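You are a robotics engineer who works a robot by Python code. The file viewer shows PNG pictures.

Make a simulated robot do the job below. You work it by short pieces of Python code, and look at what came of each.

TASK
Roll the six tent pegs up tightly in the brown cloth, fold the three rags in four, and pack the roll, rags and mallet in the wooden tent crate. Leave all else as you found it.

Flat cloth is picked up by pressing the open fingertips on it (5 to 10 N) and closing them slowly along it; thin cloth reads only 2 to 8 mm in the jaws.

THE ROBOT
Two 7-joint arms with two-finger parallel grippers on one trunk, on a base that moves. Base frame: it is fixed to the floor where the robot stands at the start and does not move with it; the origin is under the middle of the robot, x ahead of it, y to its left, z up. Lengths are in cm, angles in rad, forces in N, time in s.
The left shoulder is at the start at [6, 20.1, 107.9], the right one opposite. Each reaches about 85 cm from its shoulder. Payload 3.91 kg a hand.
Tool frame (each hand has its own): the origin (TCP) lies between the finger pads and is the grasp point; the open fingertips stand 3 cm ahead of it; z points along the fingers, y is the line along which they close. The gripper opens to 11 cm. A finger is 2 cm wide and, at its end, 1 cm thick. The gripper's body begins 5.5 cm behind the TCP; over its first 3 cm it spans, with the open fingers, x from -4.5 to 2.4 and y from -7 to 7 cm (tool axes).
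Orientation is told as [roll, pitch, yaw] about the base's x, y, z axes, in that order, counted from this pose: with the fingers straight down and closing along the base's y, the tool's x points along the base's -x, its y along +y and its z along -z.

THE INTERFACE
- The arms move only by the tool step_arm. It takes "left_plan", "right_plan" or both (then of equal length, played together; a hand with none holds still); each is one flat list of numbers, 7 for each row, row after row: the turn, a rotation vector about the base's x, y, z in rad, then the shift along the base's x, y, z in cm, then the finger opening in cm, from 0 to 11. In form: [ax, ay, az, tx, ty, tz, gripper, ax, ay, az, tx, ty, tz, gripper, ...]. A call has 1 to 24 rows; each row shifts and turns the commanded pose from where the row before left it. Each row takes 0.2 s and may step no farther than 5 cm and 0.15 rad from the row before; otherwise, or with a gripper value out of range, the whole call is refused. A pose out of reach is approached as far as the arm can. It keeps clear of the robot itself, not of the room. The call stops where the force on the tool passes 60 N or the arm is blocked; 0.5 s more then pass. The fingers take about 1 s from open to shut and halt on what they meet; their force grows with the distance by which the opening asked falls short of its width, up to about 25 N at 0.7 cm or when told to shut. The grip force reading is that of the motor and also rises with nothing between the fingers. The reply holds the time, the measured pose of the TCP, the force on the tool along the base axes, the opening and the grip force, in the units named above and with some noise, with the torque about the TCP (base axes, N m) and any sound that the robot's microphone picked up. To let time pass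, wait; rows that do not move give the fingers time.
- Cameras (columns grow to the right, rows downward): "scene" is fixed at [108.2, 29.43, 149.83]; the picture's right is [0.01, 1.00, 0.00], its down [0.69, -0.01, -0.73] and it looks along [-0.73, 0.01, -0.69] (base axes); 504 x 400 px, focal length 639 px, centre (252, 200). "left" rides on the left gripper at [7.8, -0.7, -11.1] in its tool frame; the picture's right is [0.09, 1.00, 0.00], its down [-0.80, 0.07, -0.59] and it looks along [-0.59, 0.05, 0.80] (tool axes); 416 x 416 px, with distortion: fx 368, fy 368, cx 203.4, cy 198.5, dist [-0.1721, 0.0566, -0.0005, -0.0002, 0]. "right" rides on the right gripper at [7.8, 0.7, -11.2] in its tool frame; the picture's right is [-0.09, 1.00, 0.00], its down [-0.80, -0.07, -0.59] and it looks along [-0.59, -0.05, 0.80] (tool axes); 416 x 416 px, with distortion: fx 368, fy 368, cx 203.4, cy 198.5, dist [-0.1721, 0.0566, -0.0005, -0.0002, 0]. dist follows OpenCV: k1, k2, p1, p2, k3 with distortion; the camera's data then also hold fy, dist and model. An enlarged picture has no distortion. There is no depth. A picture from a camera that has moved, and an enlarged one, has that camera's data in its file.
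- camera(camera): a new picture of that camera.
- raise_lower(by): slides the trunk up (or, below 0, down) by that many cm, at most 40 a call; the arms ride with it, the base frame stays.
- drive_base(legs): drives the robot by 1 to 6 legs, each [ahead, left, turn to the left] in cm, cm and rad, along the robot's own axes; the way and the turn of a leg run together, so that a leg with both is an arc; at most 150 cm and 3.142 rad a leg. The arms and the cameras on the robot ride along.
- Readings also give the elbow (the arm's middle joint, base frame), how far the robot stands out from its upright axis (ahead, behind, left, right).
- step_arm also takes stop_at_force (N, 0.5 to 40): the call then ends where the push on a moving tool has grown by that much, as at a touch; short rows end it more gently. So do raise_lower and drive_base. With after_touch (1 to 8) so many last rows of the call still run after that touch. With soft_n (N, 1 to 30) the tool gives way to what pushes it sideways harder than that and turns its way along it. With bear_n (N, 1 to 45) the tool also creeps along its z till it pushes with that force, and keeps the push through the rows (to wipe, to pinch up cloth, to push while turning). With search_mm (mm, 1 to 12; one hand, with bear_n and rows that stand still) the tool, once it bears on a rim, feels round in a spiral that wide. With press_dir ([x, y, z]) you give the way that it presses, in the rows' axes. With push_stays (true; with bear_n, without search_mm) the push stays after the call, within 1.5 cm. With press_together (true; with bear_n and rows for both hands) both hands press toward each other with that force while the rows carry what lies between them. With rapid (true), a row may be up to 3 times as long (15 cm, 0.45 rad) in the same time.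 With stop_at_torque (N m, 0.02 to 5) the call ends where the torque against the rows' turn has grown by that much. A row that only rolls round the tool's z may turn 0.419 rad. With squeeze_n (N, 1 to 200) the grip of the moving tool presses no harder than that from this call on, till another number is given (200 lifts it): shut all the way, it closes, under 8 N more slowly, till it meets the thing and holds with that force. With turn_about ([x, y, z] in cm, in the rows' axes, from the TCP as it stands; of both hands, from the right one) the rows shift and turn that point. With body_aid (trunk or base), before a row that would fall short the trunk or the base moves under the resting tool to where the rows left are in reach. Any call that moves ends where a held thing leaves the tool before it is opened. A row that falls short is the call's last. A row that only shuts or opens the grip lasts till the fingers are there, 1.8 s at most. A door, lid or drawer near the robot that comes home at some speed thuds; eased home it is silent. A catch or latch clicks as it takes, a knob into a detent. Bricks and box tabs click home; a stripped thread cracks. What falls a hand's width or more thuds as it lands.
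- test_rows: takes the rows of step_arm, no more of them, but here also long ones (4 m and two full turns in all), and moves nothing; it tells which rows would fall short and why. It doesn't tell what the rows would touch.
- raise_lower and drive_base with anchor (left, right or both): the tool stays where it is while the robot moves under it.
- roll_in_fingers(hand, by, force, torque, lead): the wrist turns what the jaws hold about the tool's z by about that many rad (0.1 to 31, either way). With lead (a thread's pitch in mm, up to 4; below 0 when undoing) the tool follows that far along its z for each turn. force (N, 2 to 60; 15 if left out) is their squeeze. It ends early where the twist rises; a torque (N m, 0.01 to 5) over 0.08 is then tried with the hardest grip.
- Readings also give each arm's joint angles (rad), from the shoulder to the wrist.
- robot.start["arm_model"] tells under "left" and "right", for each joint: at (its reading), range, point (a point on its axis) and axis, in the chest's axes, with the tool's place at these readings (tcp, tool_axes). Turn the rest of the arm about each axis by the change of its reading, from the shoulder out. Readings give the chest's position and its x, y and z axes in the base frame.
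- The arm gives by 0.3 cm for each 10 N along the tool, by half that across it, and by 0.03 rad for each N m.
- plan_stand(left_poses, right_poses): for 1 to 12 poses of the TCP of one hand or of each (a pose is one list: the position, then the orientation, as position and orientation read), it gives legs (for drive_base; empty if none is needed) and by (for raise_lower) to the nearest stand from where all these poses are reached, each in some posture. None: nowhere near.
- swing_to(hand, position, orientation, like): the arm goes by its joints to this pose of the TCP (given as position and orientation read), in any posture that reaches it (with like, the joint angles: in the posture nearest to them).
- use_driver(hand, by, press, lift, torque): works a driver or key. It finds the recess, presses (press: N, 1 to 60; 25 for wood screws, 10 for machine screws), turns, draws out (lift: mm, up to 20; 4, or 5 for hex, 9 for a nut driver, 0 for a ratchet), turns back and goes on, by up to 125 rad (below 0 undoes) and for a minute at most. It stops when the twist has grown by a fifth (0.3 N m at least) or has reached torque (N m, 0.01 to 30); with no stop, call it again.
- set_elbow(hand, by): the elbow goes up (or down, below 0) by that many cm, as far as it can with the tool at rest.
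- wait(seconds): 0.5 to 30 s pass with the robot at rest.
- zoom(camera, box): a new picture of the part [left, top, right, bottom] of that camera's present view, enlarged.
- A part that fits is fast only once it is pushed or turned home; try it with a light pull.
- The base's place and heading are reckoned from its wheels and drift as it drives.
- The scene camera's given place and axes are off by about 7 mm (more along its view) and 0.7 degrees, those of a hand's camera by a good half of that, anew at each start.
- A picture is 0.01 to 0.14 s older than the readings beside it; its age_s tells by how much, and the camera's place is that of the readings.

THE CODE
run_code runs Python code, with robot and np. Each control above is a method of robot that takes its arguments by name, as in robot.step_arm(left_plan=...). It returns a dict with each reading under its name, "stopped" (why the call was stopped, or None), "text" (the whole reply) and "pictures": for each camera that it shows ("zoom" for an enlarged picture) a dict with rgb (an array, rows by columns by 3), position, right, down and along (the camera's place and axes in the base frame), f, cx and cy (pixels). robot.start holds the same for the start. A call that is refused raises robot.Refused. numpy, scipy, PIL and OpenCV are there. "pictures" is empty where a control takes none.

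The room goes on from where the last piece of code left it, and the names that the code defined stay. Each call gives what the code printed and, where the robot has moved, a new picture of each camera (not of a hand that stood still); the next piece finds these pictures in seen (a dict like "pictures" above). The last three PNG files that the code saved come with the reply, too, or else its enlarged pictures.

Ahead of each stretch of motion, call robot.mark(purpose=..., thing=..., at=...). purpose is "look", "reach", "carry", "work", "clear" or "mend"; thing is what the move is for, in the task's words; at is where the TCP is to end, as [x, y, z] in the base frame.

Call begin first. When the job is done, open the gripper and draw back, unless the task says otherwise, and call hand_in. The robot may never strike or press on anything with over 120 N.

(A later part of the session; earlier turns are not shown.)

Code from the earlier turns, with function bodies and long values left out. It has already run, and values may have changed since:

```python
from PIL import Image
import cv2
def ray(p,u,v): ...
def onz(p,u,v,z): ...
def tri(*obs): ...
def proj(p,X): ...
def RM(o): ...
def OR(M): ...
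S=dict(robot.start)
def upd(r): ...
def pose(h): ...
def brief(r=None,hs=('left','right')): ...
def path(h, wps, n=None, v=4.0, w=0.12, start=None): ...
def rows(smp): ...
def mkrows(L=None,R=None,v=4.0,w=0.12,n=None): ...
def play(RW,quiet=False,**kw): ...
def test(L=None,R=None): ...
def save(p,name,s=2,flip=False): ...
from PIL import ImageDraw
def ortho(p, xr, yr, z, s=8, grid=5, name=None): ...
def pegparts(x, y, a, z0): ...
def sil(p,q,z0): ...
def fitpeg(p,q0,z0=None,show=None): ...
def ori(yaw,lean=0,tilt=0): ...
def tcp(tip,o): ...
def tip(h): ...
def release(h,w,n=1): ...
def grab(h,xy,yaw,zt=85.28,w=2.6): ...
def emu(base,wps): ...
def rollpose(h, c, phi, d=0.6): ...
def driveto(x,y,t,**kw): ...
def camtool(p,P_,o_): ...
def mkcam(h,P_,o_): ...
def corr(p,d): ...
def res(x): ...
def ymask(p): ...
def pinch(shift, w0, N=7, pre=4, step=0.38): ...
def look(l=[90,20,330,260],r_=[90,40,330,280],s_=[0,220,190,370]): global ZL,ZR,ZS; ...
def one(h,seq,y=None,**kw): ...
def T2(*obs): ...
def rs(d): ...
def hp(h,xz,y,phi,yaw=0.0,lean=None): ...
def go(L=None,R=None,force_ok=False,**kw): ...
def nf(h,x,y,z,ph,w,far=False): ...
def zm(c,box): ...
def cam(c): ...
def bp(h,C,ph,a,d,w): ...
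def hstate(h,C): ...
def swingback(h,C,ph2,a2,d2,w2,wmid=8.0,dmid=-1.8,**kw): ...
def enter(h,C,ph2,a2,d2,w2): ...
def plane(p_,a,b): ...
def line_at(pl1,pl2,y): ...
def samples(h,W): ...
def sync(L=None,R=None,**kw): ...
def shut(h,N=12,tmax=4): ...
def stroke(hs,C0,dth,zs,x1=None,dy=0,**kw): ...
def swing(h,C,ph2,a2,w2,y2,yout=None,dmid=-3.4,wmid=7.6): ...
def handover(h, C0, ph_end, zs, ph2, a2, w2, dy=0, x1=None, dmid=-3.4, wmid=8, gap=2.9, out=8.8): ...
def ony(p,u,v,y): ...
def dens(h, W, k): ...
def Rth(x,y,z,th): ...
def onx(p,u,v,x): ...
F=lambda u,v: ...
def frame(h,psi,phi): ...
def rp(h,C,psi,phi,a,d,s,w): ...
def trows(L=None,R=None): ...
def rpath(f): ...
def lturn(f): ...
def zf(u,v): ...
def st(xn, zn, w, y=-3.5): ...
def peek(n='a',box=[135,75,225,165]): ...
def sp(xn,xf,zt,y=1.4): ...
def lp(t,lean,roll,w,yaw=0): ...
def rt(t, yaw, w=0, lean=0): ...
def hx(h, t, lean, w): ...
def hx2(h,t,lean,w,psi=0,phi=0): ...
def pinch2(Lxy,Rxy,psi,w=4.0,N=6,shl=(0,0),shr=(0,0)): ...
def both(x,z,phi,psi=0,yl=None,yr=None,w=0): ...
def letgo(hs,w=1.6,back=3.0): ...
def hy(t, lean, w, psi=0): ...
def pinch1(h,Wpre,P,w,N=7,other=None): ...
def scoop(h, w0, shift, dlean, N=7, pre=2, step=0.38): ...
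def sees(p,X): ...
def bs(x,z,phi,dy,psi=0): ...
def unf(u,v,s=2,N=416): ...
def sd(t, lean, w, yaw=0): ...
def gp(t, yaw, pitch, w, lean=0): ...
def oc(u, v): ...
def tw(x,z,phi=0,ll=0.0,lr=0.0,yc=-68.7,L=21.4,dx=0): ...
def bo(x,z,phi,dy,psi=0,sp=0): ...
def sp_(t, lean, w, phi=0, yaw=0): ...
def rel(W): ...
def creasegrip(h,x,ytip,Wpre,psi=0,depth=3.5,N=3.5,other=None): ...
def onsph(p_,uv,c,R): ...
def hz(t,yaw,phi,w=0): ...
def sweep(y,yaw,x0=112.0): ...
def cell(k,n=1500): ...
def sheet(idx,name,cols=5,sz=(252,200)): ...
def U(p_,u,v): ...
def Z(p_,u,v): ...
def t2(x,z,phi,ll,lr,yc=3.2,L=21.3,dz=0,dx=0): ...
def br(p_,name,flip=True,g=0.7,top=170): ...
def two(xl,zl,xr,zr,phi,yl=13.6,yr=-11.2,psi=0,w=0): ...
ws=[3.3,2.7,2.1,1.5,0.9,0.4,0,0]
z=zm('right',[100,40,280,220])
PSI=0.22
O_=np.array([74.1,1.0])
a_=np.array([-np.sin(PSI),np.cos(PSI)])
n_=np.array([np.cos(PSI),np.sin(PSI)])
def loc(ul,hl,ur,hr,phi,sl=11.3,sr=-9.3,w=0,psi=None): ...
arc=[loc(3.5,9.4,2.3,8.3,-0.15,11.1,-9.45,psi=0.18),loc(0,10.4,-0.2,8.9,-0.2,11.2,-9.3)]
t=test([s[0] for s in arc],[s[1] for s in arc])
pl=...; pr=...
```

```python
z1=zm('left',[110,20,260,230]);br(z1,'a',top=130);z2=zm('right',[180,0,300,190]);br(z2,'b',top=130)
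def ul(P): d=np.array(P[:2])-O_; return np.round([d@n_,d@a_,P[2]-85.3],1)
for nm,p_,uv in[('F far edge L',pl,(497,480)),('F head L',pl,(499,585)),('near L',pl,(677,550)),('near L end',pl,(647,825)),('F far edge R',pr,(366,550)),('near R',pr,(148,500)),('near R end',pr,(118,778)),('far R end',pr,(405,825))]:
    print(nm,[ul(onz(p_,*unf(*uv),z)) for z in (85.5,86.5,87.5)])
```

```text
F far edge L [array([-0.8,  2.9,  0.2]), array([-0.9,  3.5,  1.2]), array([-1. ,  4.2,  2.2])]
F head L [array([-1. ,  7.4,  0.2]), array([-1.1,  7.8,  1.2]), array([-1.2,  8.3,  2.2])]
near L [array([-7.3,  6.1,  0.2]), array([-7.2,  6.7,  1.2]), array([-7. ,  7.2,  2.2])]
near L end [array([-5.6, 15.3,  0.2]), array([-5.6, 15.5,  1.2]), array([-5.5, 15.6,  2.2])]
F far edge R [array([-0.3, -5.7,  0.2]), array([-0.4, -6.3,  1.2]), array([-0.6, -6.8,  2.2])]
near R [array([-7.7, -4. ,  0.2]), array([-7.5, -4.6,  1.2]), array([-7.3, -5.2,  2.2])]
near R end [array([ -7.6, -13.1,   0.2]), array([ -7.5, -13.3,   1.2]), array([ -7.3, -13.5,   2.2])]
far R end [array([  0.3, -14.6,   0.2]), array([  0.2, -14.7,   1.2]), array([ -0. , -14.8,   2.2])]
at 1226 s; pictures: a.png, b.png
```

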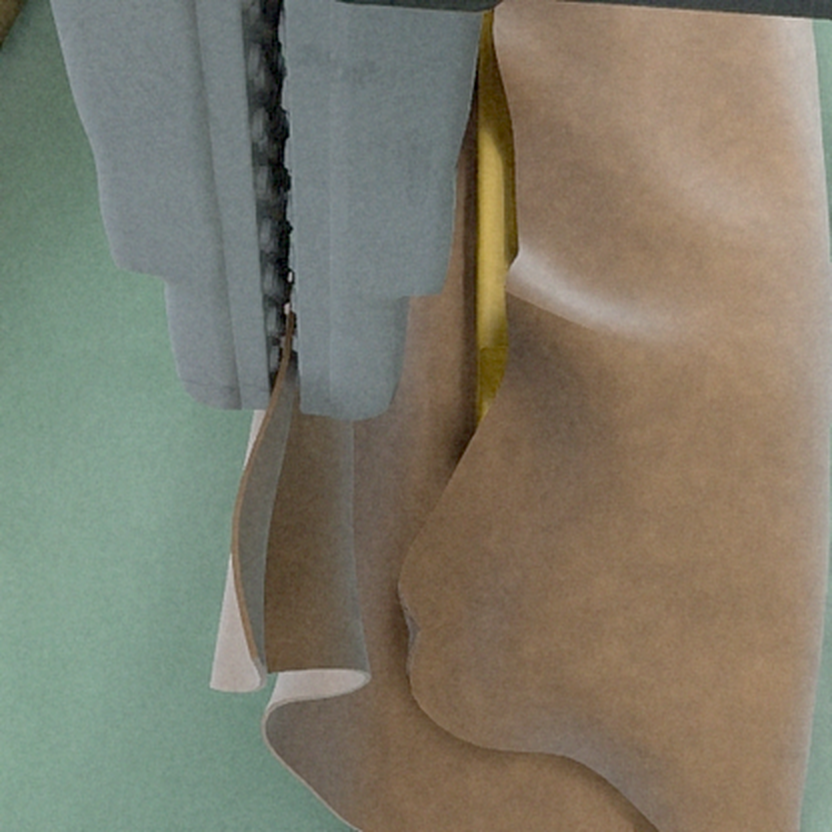

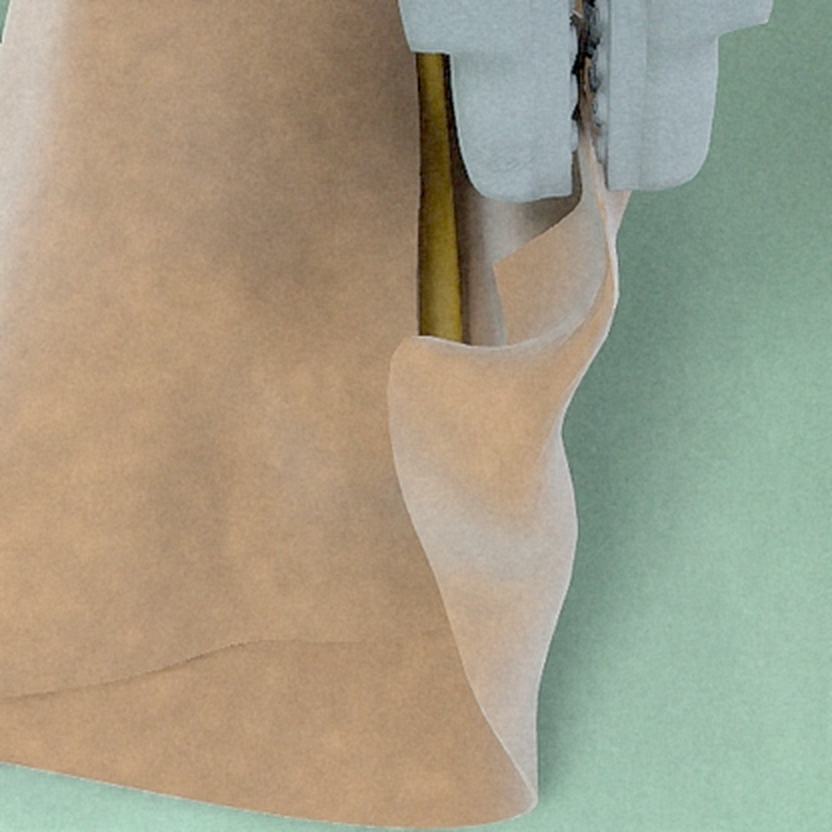

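```python
arc=[loc(-0.8,11.2,-0.7,9.6,-0.22,11.2,-9.3),loc(-1.6,12.0,-1.3,10.3,-0.25,11.2,-9.3)]
r=go([s[0] for s in arc],[s[1] for s in arc],v=0.4,w=0.07)
pr=cam('right'); pl=cam('left')
z1=zm('left',[80,0,290,240]);br(z1,'a',top=130);z2=zm('right',[170,0,380,260]);br(z2,'b',top=130);z=zm('scene',[0,300,126,400]); save(z,'c')
```

```text
left p [69.34, 11.41, 100.21] o [0.251, -0.002, -1.353] F [1.7, -0.4, -0.5] w 0.17 gf 18.6
right p [74.21, -8.53, 98.53] o [-0.251, -0.005, 1.791] F [-0.3, 0.9, -0.2] w 0.2 gf 24.8
  > left joints allow a turn about the tool's z of: [3.142, -2.094]
  > right joints allow a turn about the tool's z of: [2.618, -4.189]
  > stops so far: 1, the hardest at 65 N
at 1229 s; pictures: scene, right, left, a.png, b.png, c.png
```

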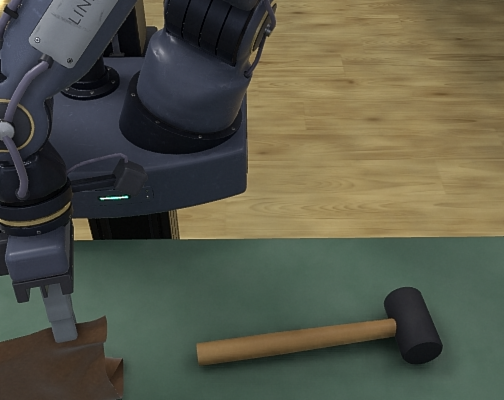

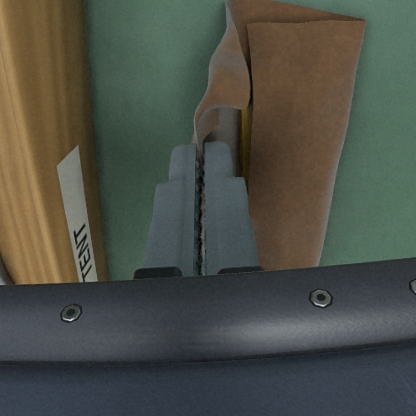

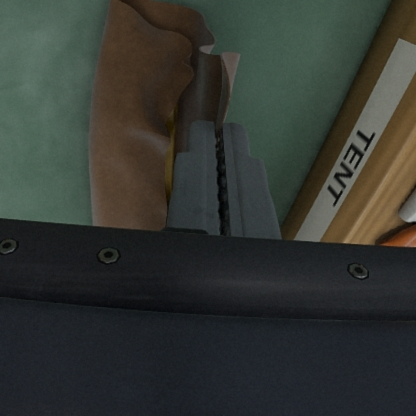

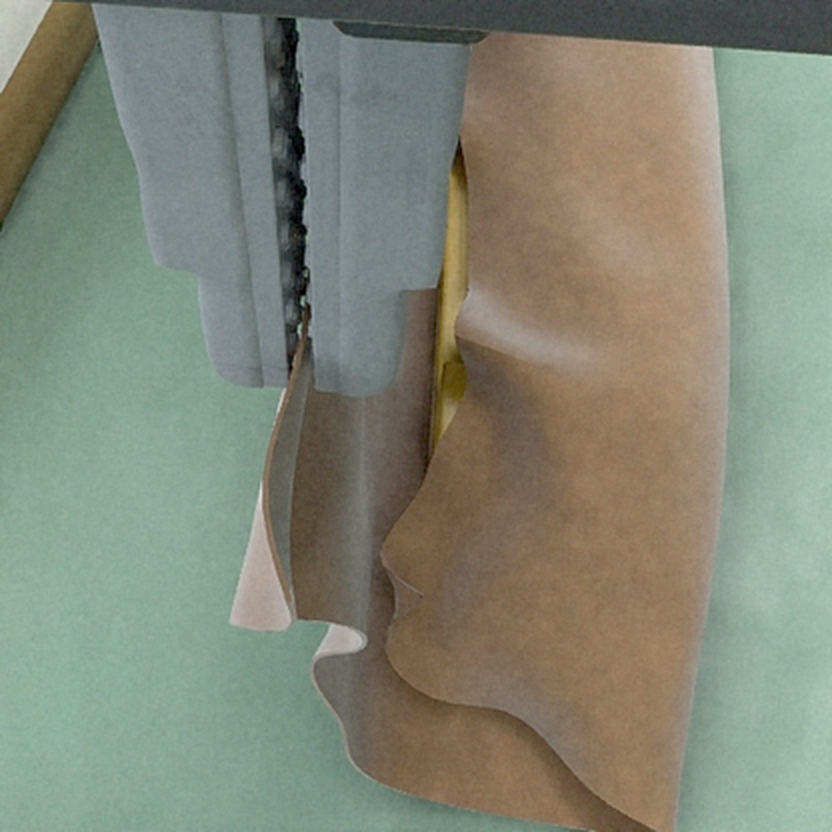

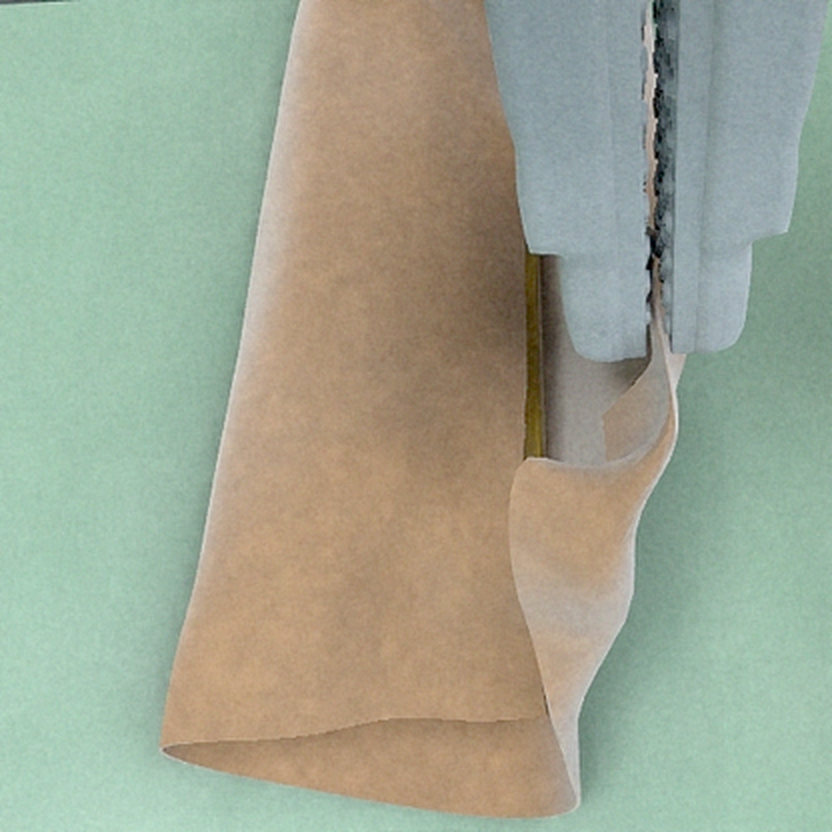

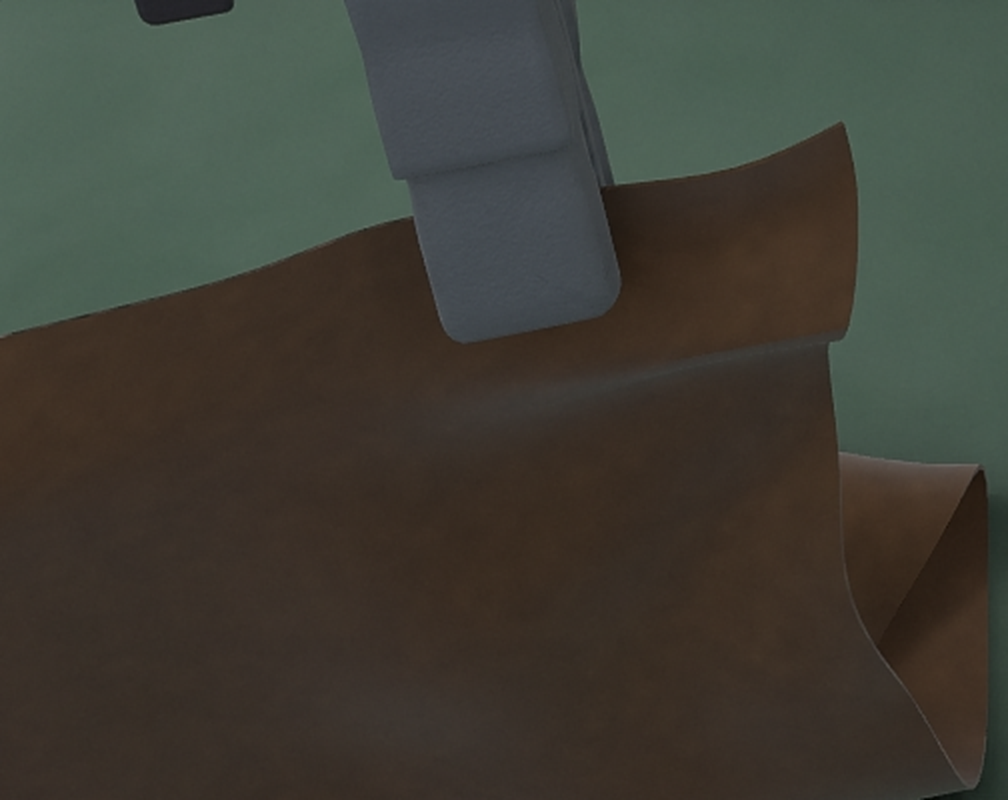

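```python
print(z1['rgb'].shape)
for nm,p_,uv in[('F far edge L',z1,(440,260)),('F head L',z1,(432,440)),('near L',z1,(728,330)),('near L2',z1,(715,60)),('near L end',z1,(677,820)),('far L end',z1,(348,750)),('F far edge R',z2,(543,350)),('near R',z2,(262,200)),('near R2',z2,(205,520)),('near R end',z2,(160,750)),('far R end',z2,(578,800))]:
    print(nm,[ul(onz(p_,*zf(*uv),z)) for z in (85.5,86.5,87.5)])
print(ul(pl['position']),ul(pr['position']))
```

```text
(416, 416, 3)
F far edge L [array([-0.9,  3. ,  0.2]), array([-1.1,  3.6,  1.2]), array([-1.3,  4.2,  2.2])]
F head L [array([-0.9,  7.8,  0.2]), array([-1.1,  8.2,  1.2]), array([-1.3,  8.6,  2.2])]
near L [array([-7.6,  5.3,  0.2]), array([-7.6,  5.8,  1.2]), array([-7.5,  6.3,  2.2])]
near L2 [array([-8.1, -2.8,  0.2]), array([-8. , -1.9,  1.2]), array([-7.9, -1.1,  2.2])]
near L end [array([-5.8, 15.1,  0.2]), array([-5.8, 15.3,  1.2]), array([-5.8, 15.4,  2.2])]
far L end [array([ 0.5, 14.2,  0.2]), array([ 0.2, 14.4,  1.2]), array([-0.1, 14.6,  2.2])]
F far edge R [array([-0.9, -4.5,  0.2]), array([-1.1, -5. ,  1.2]), array([-1.3, -5.6,  2.2])]
near R [array([-7.9, -0.5,  0.2]), array([-7.8, -1.3,  1.2]), array([-7.7, -2. ,  2.2])]
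near R2 [array([-8.1, -8.7,  0.2]), array([-8. , -9.1,  1.2]), array([-7.9, -9.5,  2.2])]
near R end [array([ -8.3, -13. ,   0.2]), array([ -8.2, -13.2,   1.2]), array([ -8. , -13.4,   2.2])]
far R end [array([ -0.6, -14.3,   0.2]), array([ -0.8, -14.4,   1.2]), array([ -1. , -14.6,   2.2])]
[-6.3 18.8 25.6] [ -5.4 -17.6  23.5]
at 1229 s; pictures: none, as the robot has not moved
```

```python
arc=[loc(-5.1,11.0,-4.4,9.4,-0.3),loc(-8.5,8.3,-7.3,7.2,-0.38),loc(-10.3,5.2,-8.8,4.7,-0.45)]
end=[loc(-10.7,2.9,-9.3,2.9,-0.48),loc(-10.1,0.9,-8.9,1.2,-0.48)]
t=test([s[0] for s in arc+end],[s[1] for s in arc+end])
if 'every row is in reach' in t['text']:
    r=go([s[0] for s in arc],[s[1] for s in arc],v=0.9,w=0.07)
    pr=cam('right'); pl=cam('left'); br(pl,'a');br(pr,'b');z=zm('scene',[0,280,152,400]); save(z,'c')
```

```text
every row is in reach
left p [60.34, 9.46, 93.23] o [0.45, 0.003, -1.351] F [2.5, -0.6, 0.0] w 0.17 gf 18.5
right p [66.22, -10.29, 92.67] o [-0.447, 0.004, 1.796] F [-0.6, 1.0, 0.4] w 0.2 gf 25.1
  > left joints allow a turn about the tool's z of: [0.175, -2.094]
  > right joints allow a turn about the tool's z of: [6.283, 0.0]
  > stops so far: 1, the hardest at 65 N
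at 1234 s; pictures: scene, right, left, a.png, b.png, c.png
```

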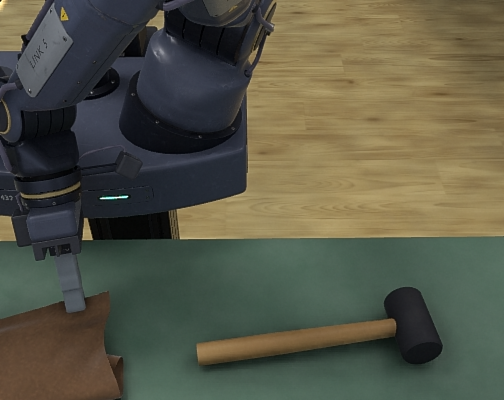

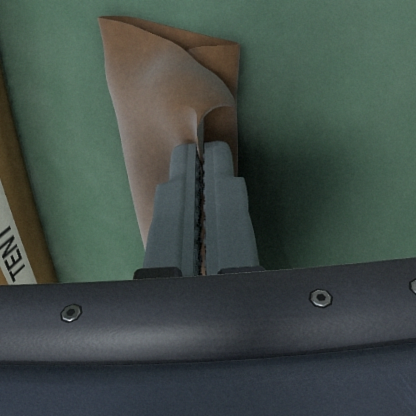

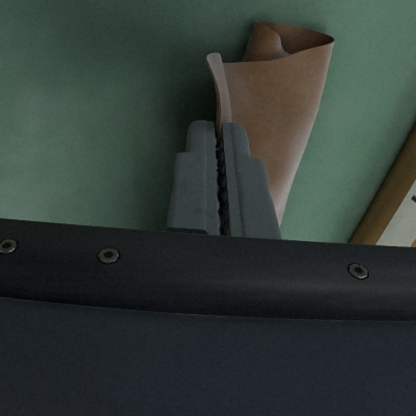

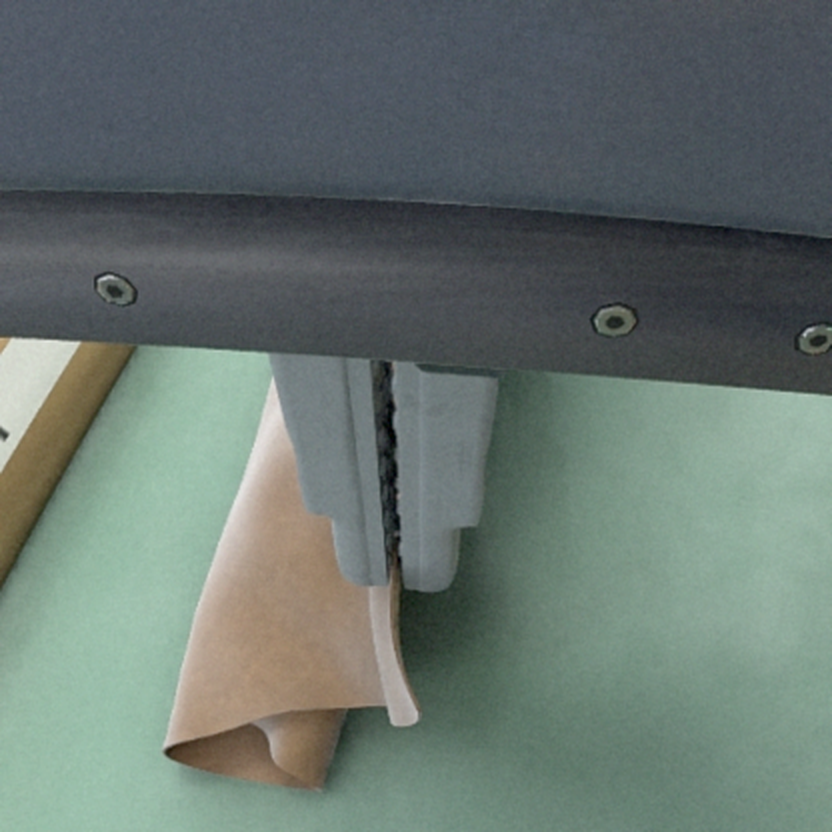

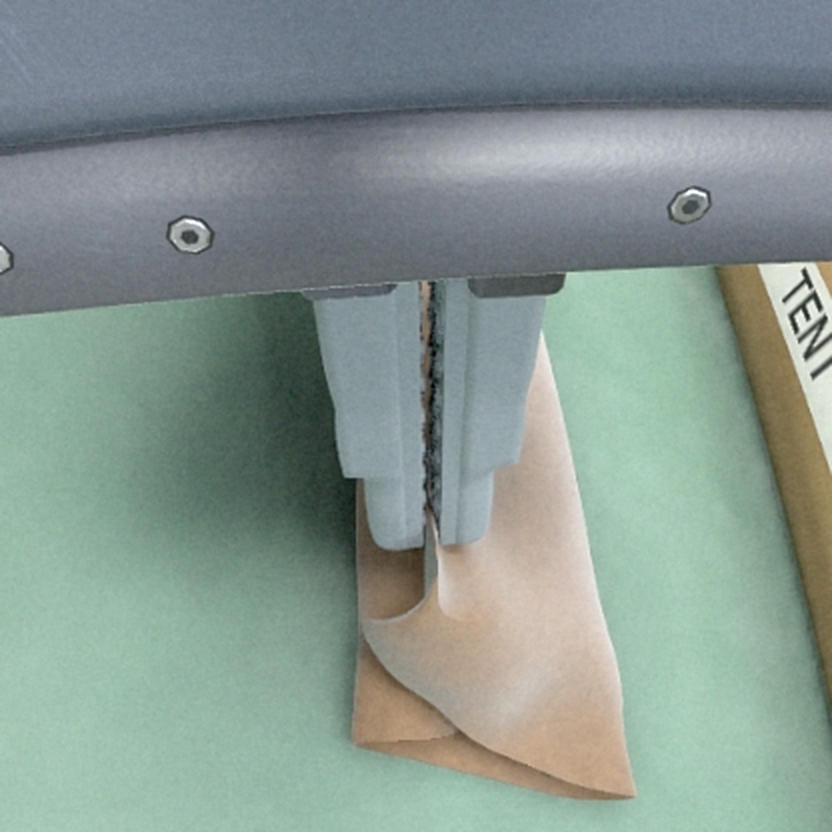

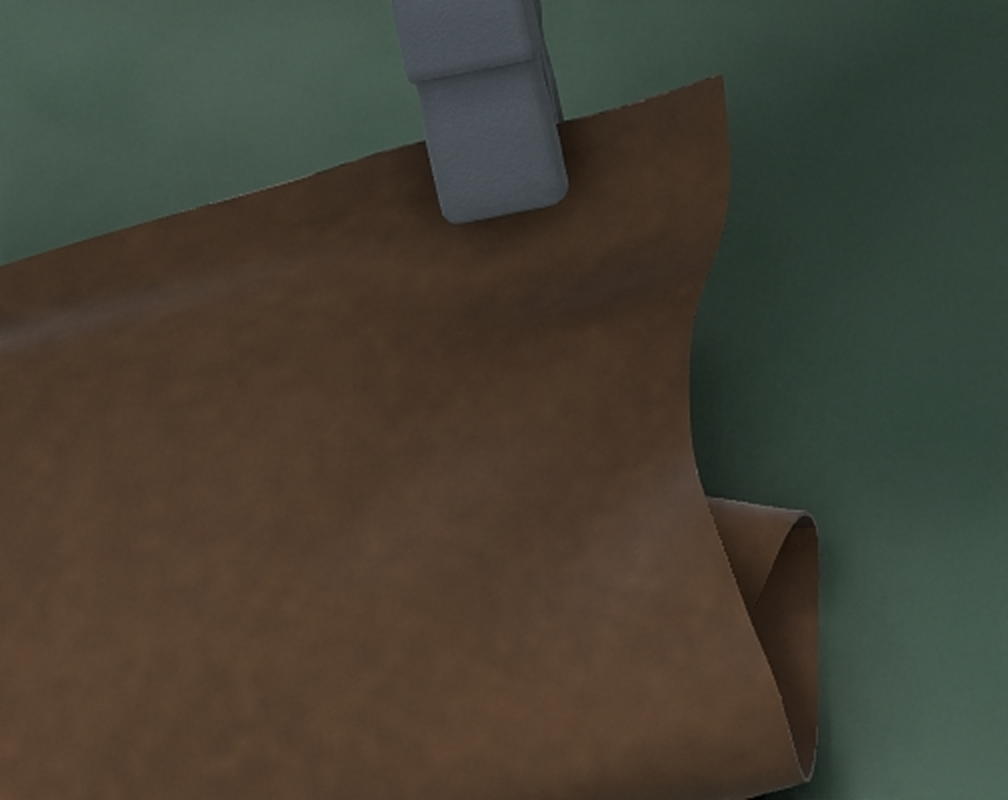

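```python
for nm,p_,uv in[('far L mid',pl,(270,385)),('far L',pl,(205,590)),('far L end',pl,(165,748)),('near L end',pl,(323,790)),('near L',pl,(345,712)),('far R mid',pr,(545,340)),('far R',pr,(590,560)),('far R end',pr,(635,795)),('near R end',pr,(353,742)),('near R',pr,(358,490)),('Rcorner',pr,(365,622))]:
    print(nm,[ul(onz(p_,*unf(*uv),z)) for z in (85.5,86.5,87.5,89)])
print(ul(pl['position']),ul(pr['position']))
ps=cam('scene')
for uv in[(815,515),(810,778),(722,75)]: print([ul(onz(ps,uv[0]*152/1008,280+uv[1]*120/800,z)) for z in (85.5,86.5,91.8)])
```

```text
far L mid [array([-0.4, -0.3,  0.2]), array([-1.4,  0.8,  1.2]), array([-2.3,  1.9,  2.2]), array([-3.8,  3.5,  3.7])]
far L [array([0.1, 8.9, 0.2]), array([-0.9,  9.5,  1.2]), array([-1.9, 10.1,  2.2]), array([-3.4, 10.9,  3.7])]
far L end [array([ 0.1, 14.4,  0.2]), array([-0.9, 14.7,  1.2]), array([-1.9, 14.9,  2.2]), array([-3.4, 15.3,  3.7])]
near L end [array([-5.9, 15.5,  0.2]), array([-6.6, 15.7,  1.2]), array([-7.3, 15.9,  2.2]), array([-8.3, 16.1,  3.7])]
near L [array([-6.3, 13.4,  0.2]), array([-6.9, 13.7,  1.2]), array([-7.6, 14. ,  2.2]), array([-8.5, 14.4,  3.7])]
far R mid [array([-0.1,  2.9,  0.2]), array([-1. ,  1.6,  1.2]), array([-1.9,  0.4,  2.2]), array([-3.3, -1.4,  3.7])]
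far R [array([-0.5, -7.2,  0.2]), array([-1.4, -7.8,  1.2]), array([-2.3, -8.4,  2.2]), array([-3.6, -9.3,  3.7])]
far R end [array([ -0.7, -14.6,   0.2]), array([ -1.6, -14.7,   1.2]), array([ -2.5, -14.9,   2.2]), array([ -3.8, -15.2,   3.7])]
near R end [array([ -9. , -13.2,   0.2]), array([ -9.4, -13.4,   1.2]), array([ -9.8, -13.7,   2.2]), array([-10.3, -14.1,   3.7])]
near R [array([-8.5, -6. ,  0.2]), array([-9. , -6.7,  1.2]), array([-9.4, -7.4,  2.2]), array([-10. ,  -8.4,   3.7])]
Rcorner [array([ -8.5, -10.1,   0.2]), array([ -8.9, -10.5,   1.2]), array([ -9.3, -11. ,   2.2]), array([-10. , -11.6,   3.7])]
[-17.5  18.8  17.7] [-15.5 -17.5  16.9]
[array([-5.6, 15.8,  0.2]), array([-4.9, 15.9,  1.2]), array([-1.2, 16.3,  6.5])]
[array([-0.4, 15.3,  0.2]), array([ 0.2, 15.4,  1.2]), array([ 3.5, 15.8,  6.5])]
[array([-16. ,  15. ,   0.2]), array([-15.2,  15.1,   1.2]), array([-10.6,  15.5,   6.5])]
at 1234 s; pictures: none, as the robot has not moved
```

```python
end=[loc(-10.8,2.9,-9.5,2.9,-0.48),loc(-10.5,1.0,-9.6,1.2,-0.48)]
t=test([s[0] for s in end],[s[1] for s in end])
if 'every row is in reach' in t['text']:
    r=go([s[0] for s in end],[s[1] for s in end],v=0.6,w=0.07)
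    pr=cam('right'); pl=cam('left'); br(pl,'a');br(pr,'b');z=zm('scene',[0,280,152,400]); save(z,'c')
```

```text
every row is in reach
left p [60.07, 9.49, 88.93] o [0.478, -0.002, -1.347] F [2.4, -0.6, -0.1] w 0.17 gf 19.0
right p [65.39, -10.47, 89.18] o [-0.485, 0.002, 1.791] F [-0.3, 1.1, 0.4] w 0.2 gf 25.4
  > left joints allow a turn about the tool's z of: [0.0, -0.349]
  > right joints allow a turn about the tool's z of: [6.283, 0.0]
  > stops so far: 1, the hardest at 65 N
at 1236 s; pictures: scene, right, left, a.png, b.png, c.png
```

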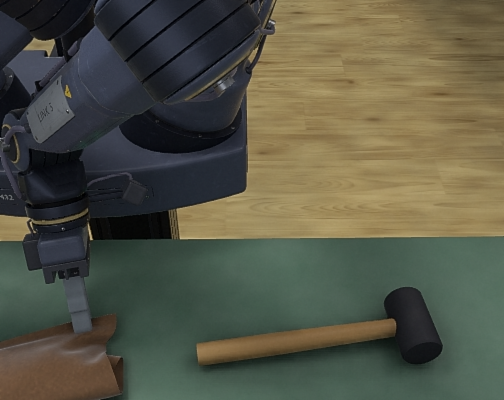

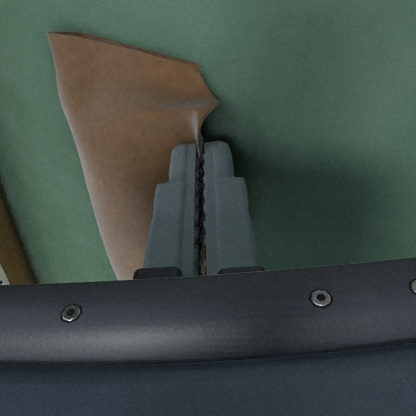

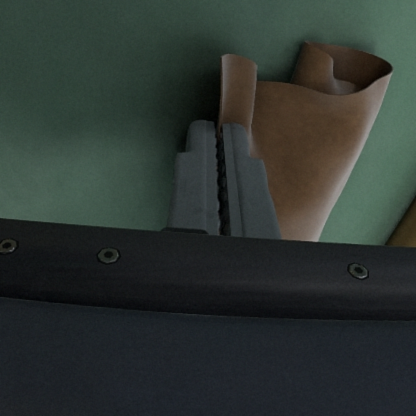

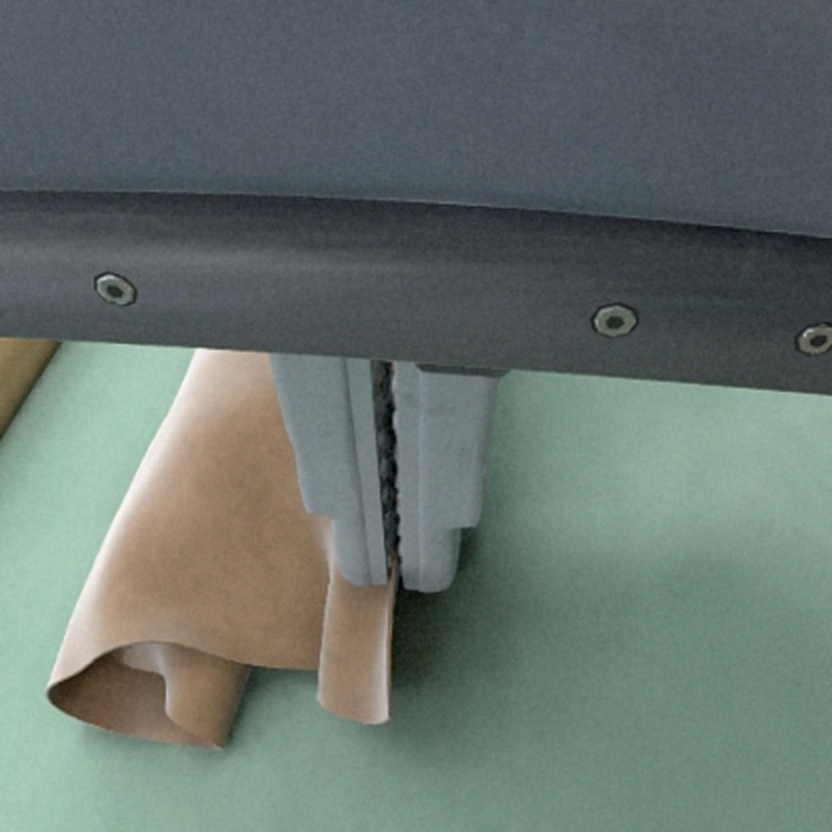

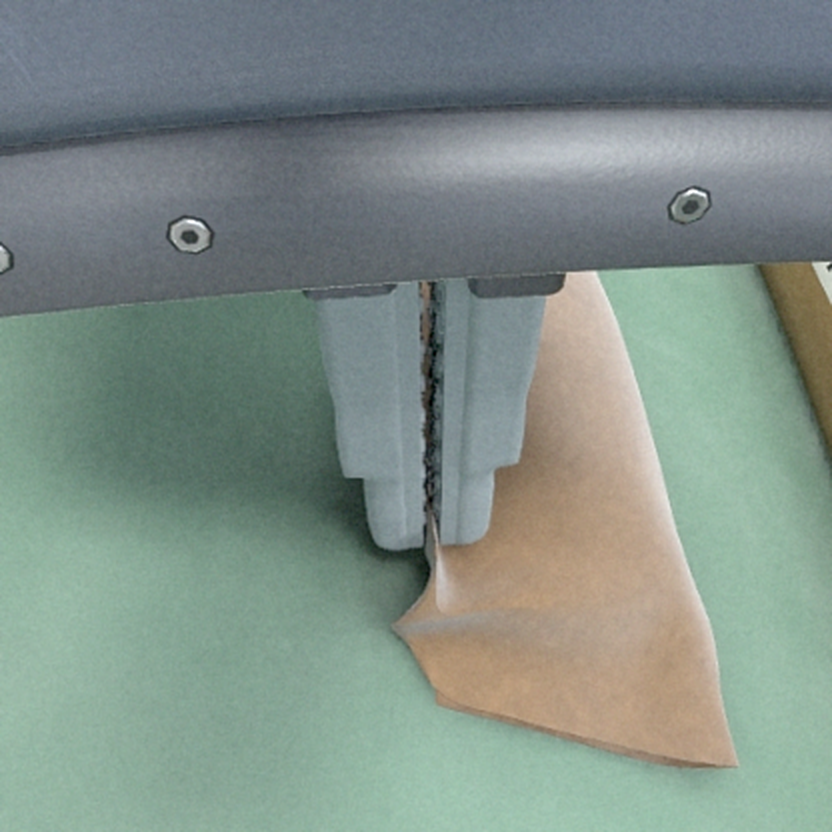

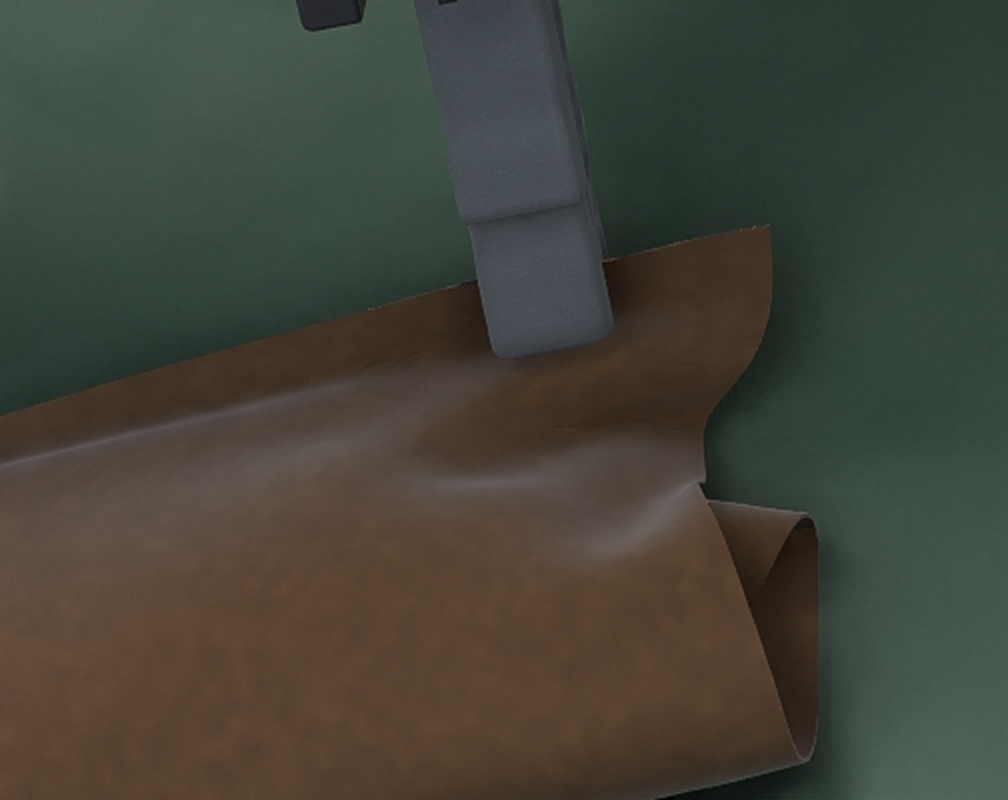

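```python
robot.mark(purpose='clear',thing='brown cloth',at=[64,14,95])
r=play({h:[[0,0,0,-0.2,-0.04,-0.1,0.9],[0,0,0,-0.25,-0.05,0,1.6],[0,0,0,0,0,0,1.6],[0,0,0,-0.4,-0.08,0.8,1.6],[0,0.04,0,-0.3,-0.06,1.2,1.8]] for h in ('left','right')},quiet=True,squeeze_n=200)
def loc2(ul_,hl,ur,hr,phi,sl,sr,wl,wr,ll=0,lr=0,psi=None):
    psi=PSI if psi is None else psi
    pl_=O_+ul_*n_+sl*a_;pr_=O_+ur*n_+sr*a_
    return hx2('left',(*pl_,85.3+hl),ll,wl,psi,phi),hx2('right',(*pr_,85.3+hr),-lr,wr,psi,phi)
robot.mark(purpose='reach',thing='roll of tent pegs (its two empty ends)',at=[66,17,94])
arc=[loc2(-9.5,5.5,-9,5.5,-0.3,12.5,-10.7,4,4,0.1,0.1),loc2(-4.6,6,-5,6,0,16,-15,9,9,0.35,0.35)]
t=test([s[0] for s in arc],[s[1] for s in arc])
if 'every row is in reach' in t['text']:
    r=go([s[0] for s in arc],[s[1] for s in arc],v=1.8,w=0.1)
    pr=cam('right'); pl=cam('left'); br(pl,'a');br(pr,'b');z=zm('scene',[0,280,152,400]); save(z,'c')
```

```text
every row is in reach
left p [65.91, 16.66, 94.1] o [-0.002, -0.353, -1.351] F [0.3, 0.6, -0.7] w 9.05 gf 0.1
right p [72.67, -15.69, 94.08] o [0.003, -0.347, 1.792] F [-0.6, 0.0, 0.2] w 8.99 gf 0.2
  > left joints allow a turn about the tool's z of: [2.793, -5.411]
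  > right joints allow a turn about the tool's z of: [2.793, -3.84]
  > stops so far: 1, the hardest at 65 N
at 1240 s; pictures: scene, right, left, a.png, b.png, c.png
```

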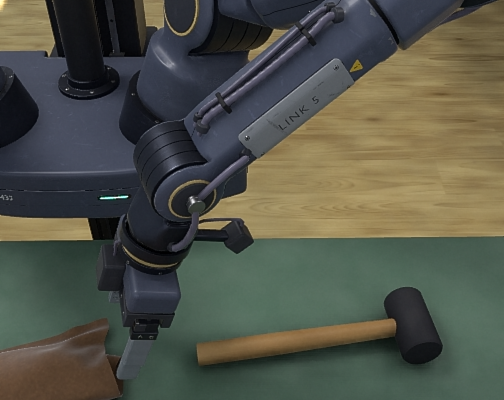

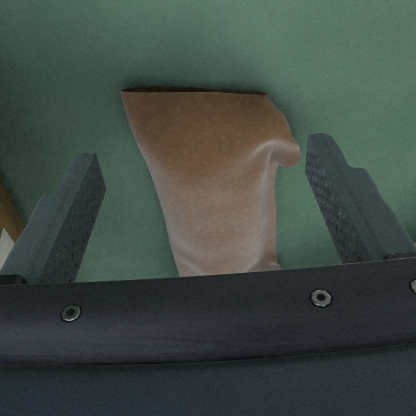

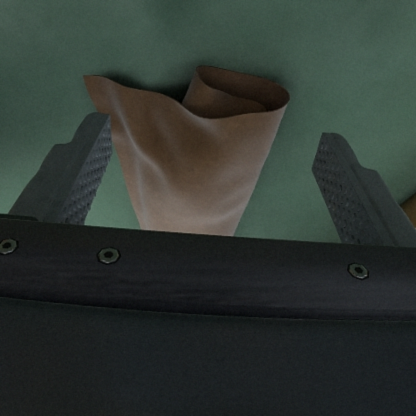

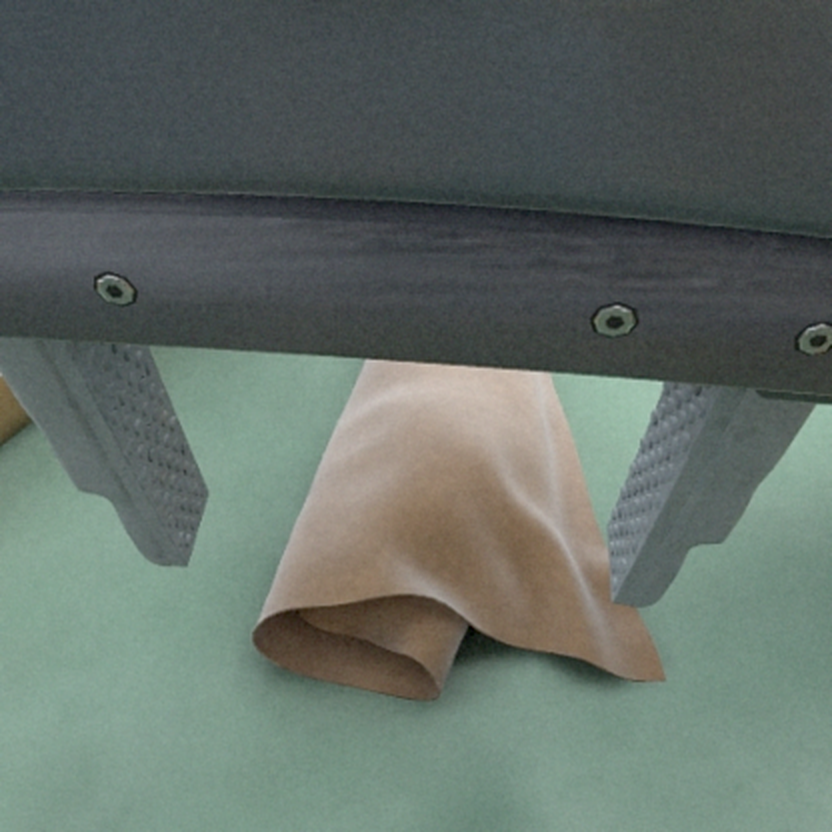

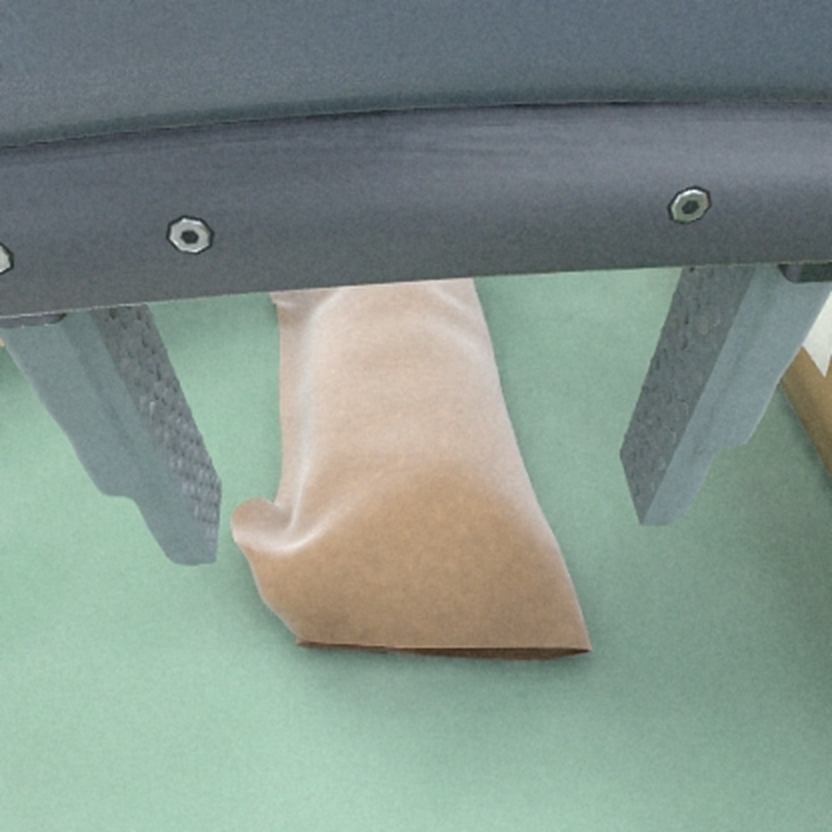

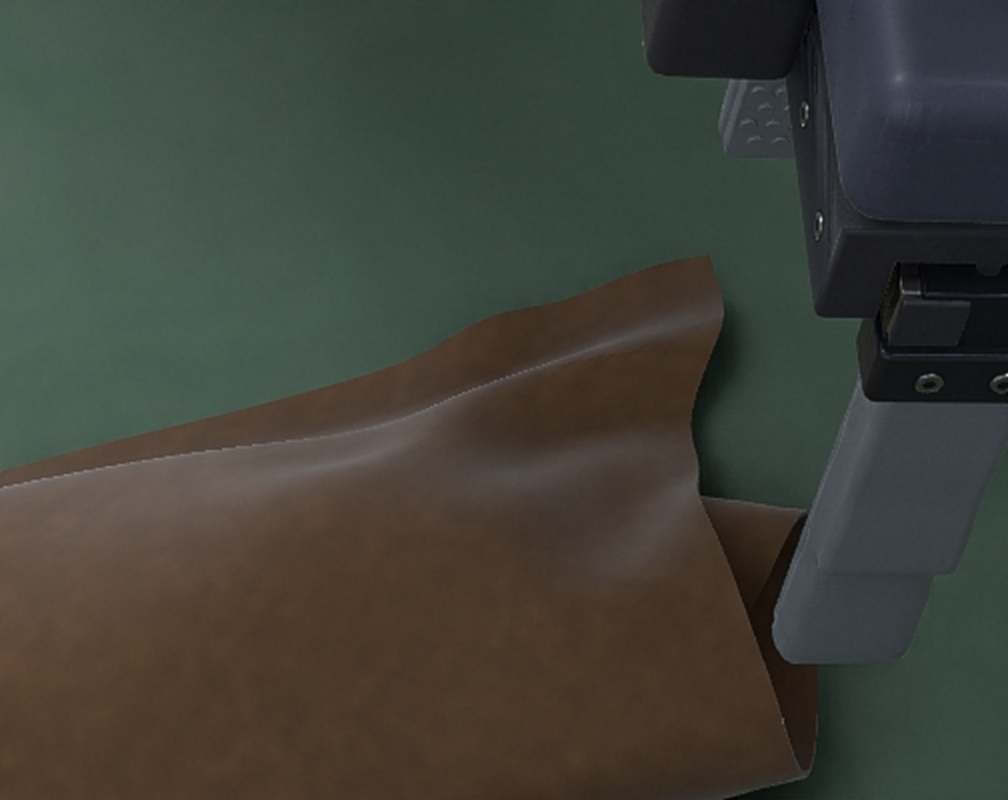

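```python
def ortl(p,ur,sr,z,sc=30,top=150):
    us=np.arange(ur[1],ur[0],-1/sc);ss=np.arange(sr[1],sr[0],-1/sc)
    U_,S_=np.meshgrid(us,ss,indexing='ij')
    P=np.stack([O_[0]+U_.ravel()*n_[0]+S_.ravel()*a_[0],O_[1]+U_.ravel()*n_[1]+S_.ravel()*a_[1],np.full(U_.size,z)],1)
    uv,d=proj(p,P);Q=P-p['position'];bad=(d<=0)|((Q@p['right'])**2+(Q@p['down'])**2>1.2*d*d);uv[bad]=-10
    im=cv2.remap(p['rgb'],uv[:,0].reshape(U_.shape).astype('f4'),uv[:,1].reshape(U_.shape).astype('f4'),cv2.INTER_CUBIC)
    im=Image.fromarray((255*np.clip(im/top,0,1)**0.8).astype('u1'));dr=ImageDraw.Draw(im,'RGBA')
    for x in range(int(np.ceil(ur[0])),int(ur[1])+1):
        dr.line([(0,(ur[1]-x)*sc),(im.size[0],(ur[1]-x)*sc)],fill=(255,255,255,60));dr.text((2,(ur[1]-x)*sc-10),'%g'%x,fill=(255,255,0,255))
    for y in range(int(np.ceil(sr[0])),int(sr[1])+1):
        dr.line([((sr[1]-y)*sc,0),((sr[1]-y)*sc,im.size[1])],fill=(255,255,255,60));dr.text(((sr[1]-y)*sc+2,2),'%g'%y,fill=(255,255,0,255))
    return im
def both_ortl(z,name,ur=(-14,3)):
    a=ortl(pl,ur,(0,18),z);b=ortl(pr,ur,(-18,0),z)
    im=Image.new('RGB',(a.size[0]*2,a.size[1])); im.paste(a,(0,0)); im.paste(b,(a.size[0],0)); im.save(name+'.png')
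both_ortl(85.5,'a');both_ortl(87.0,'b')
ps=cam('scene');ortl(ps,(-14,3),(0,18),85.5,top=110).save('c.png')
```

```text
at 1240 s; pictures: a.png, b.png, c.png
```

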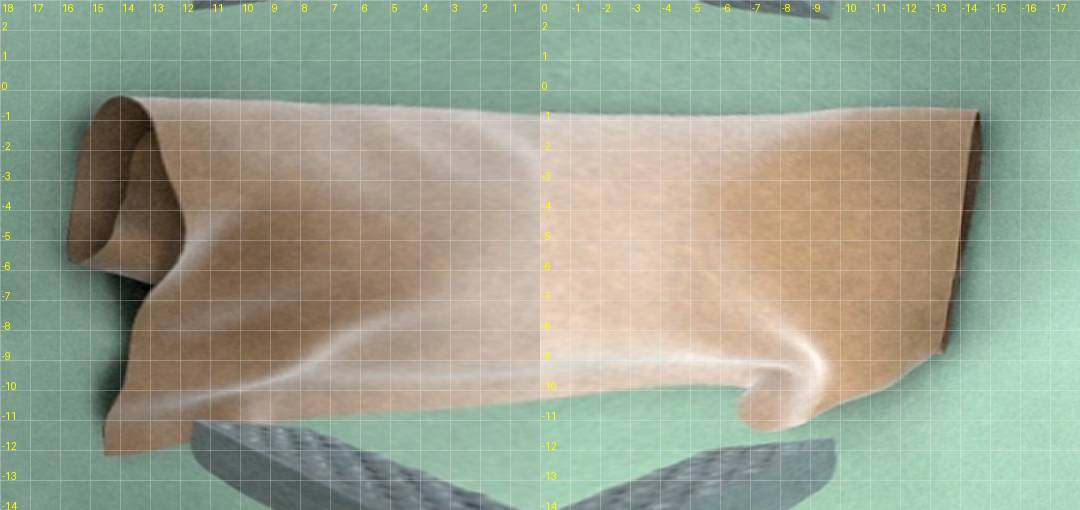

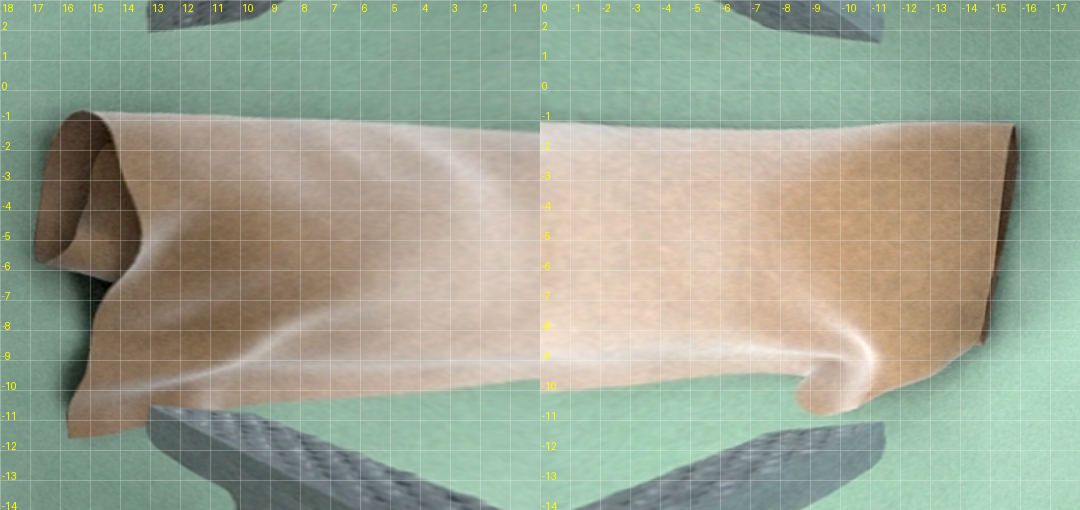

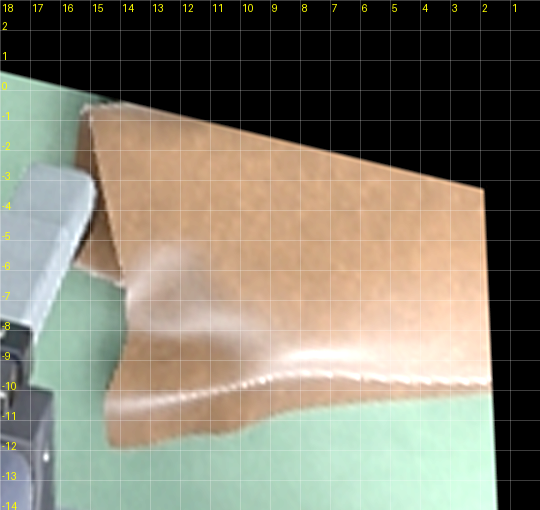

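```python
robot.mark(purpose='mend',thing='brown cloth (open the loose roll)',at=[60.5,10.9,88.3])
A1=loc2(-10.8,3.5,-10.6,4.0,-0.05,13.2,-10,3.6,3.6,0.08,0.08)
A2=loc2(-11.1,0.7,-10.7,1.6,-0.05,12.6,-9.0,3.2,3.4)
t=test([A1[0],A2[0]],[A1[1],A2[1]])
if 'every row is in reach' in t['text']:
    r=go([A1[0],A2[0]],[A1[1],A2[1]],v=2,quiet=True)
    pr=cam('right'); pl=cam('left')
    z=zm('left',[100,30,310,240]);br(z,'a',top=130);z=zm('right',[100,40,310,250]);br(z,'b',top=130)
```

```text
every row is in reach
at 1242 s; pictures: scene, right, left, a.png, b.png
```

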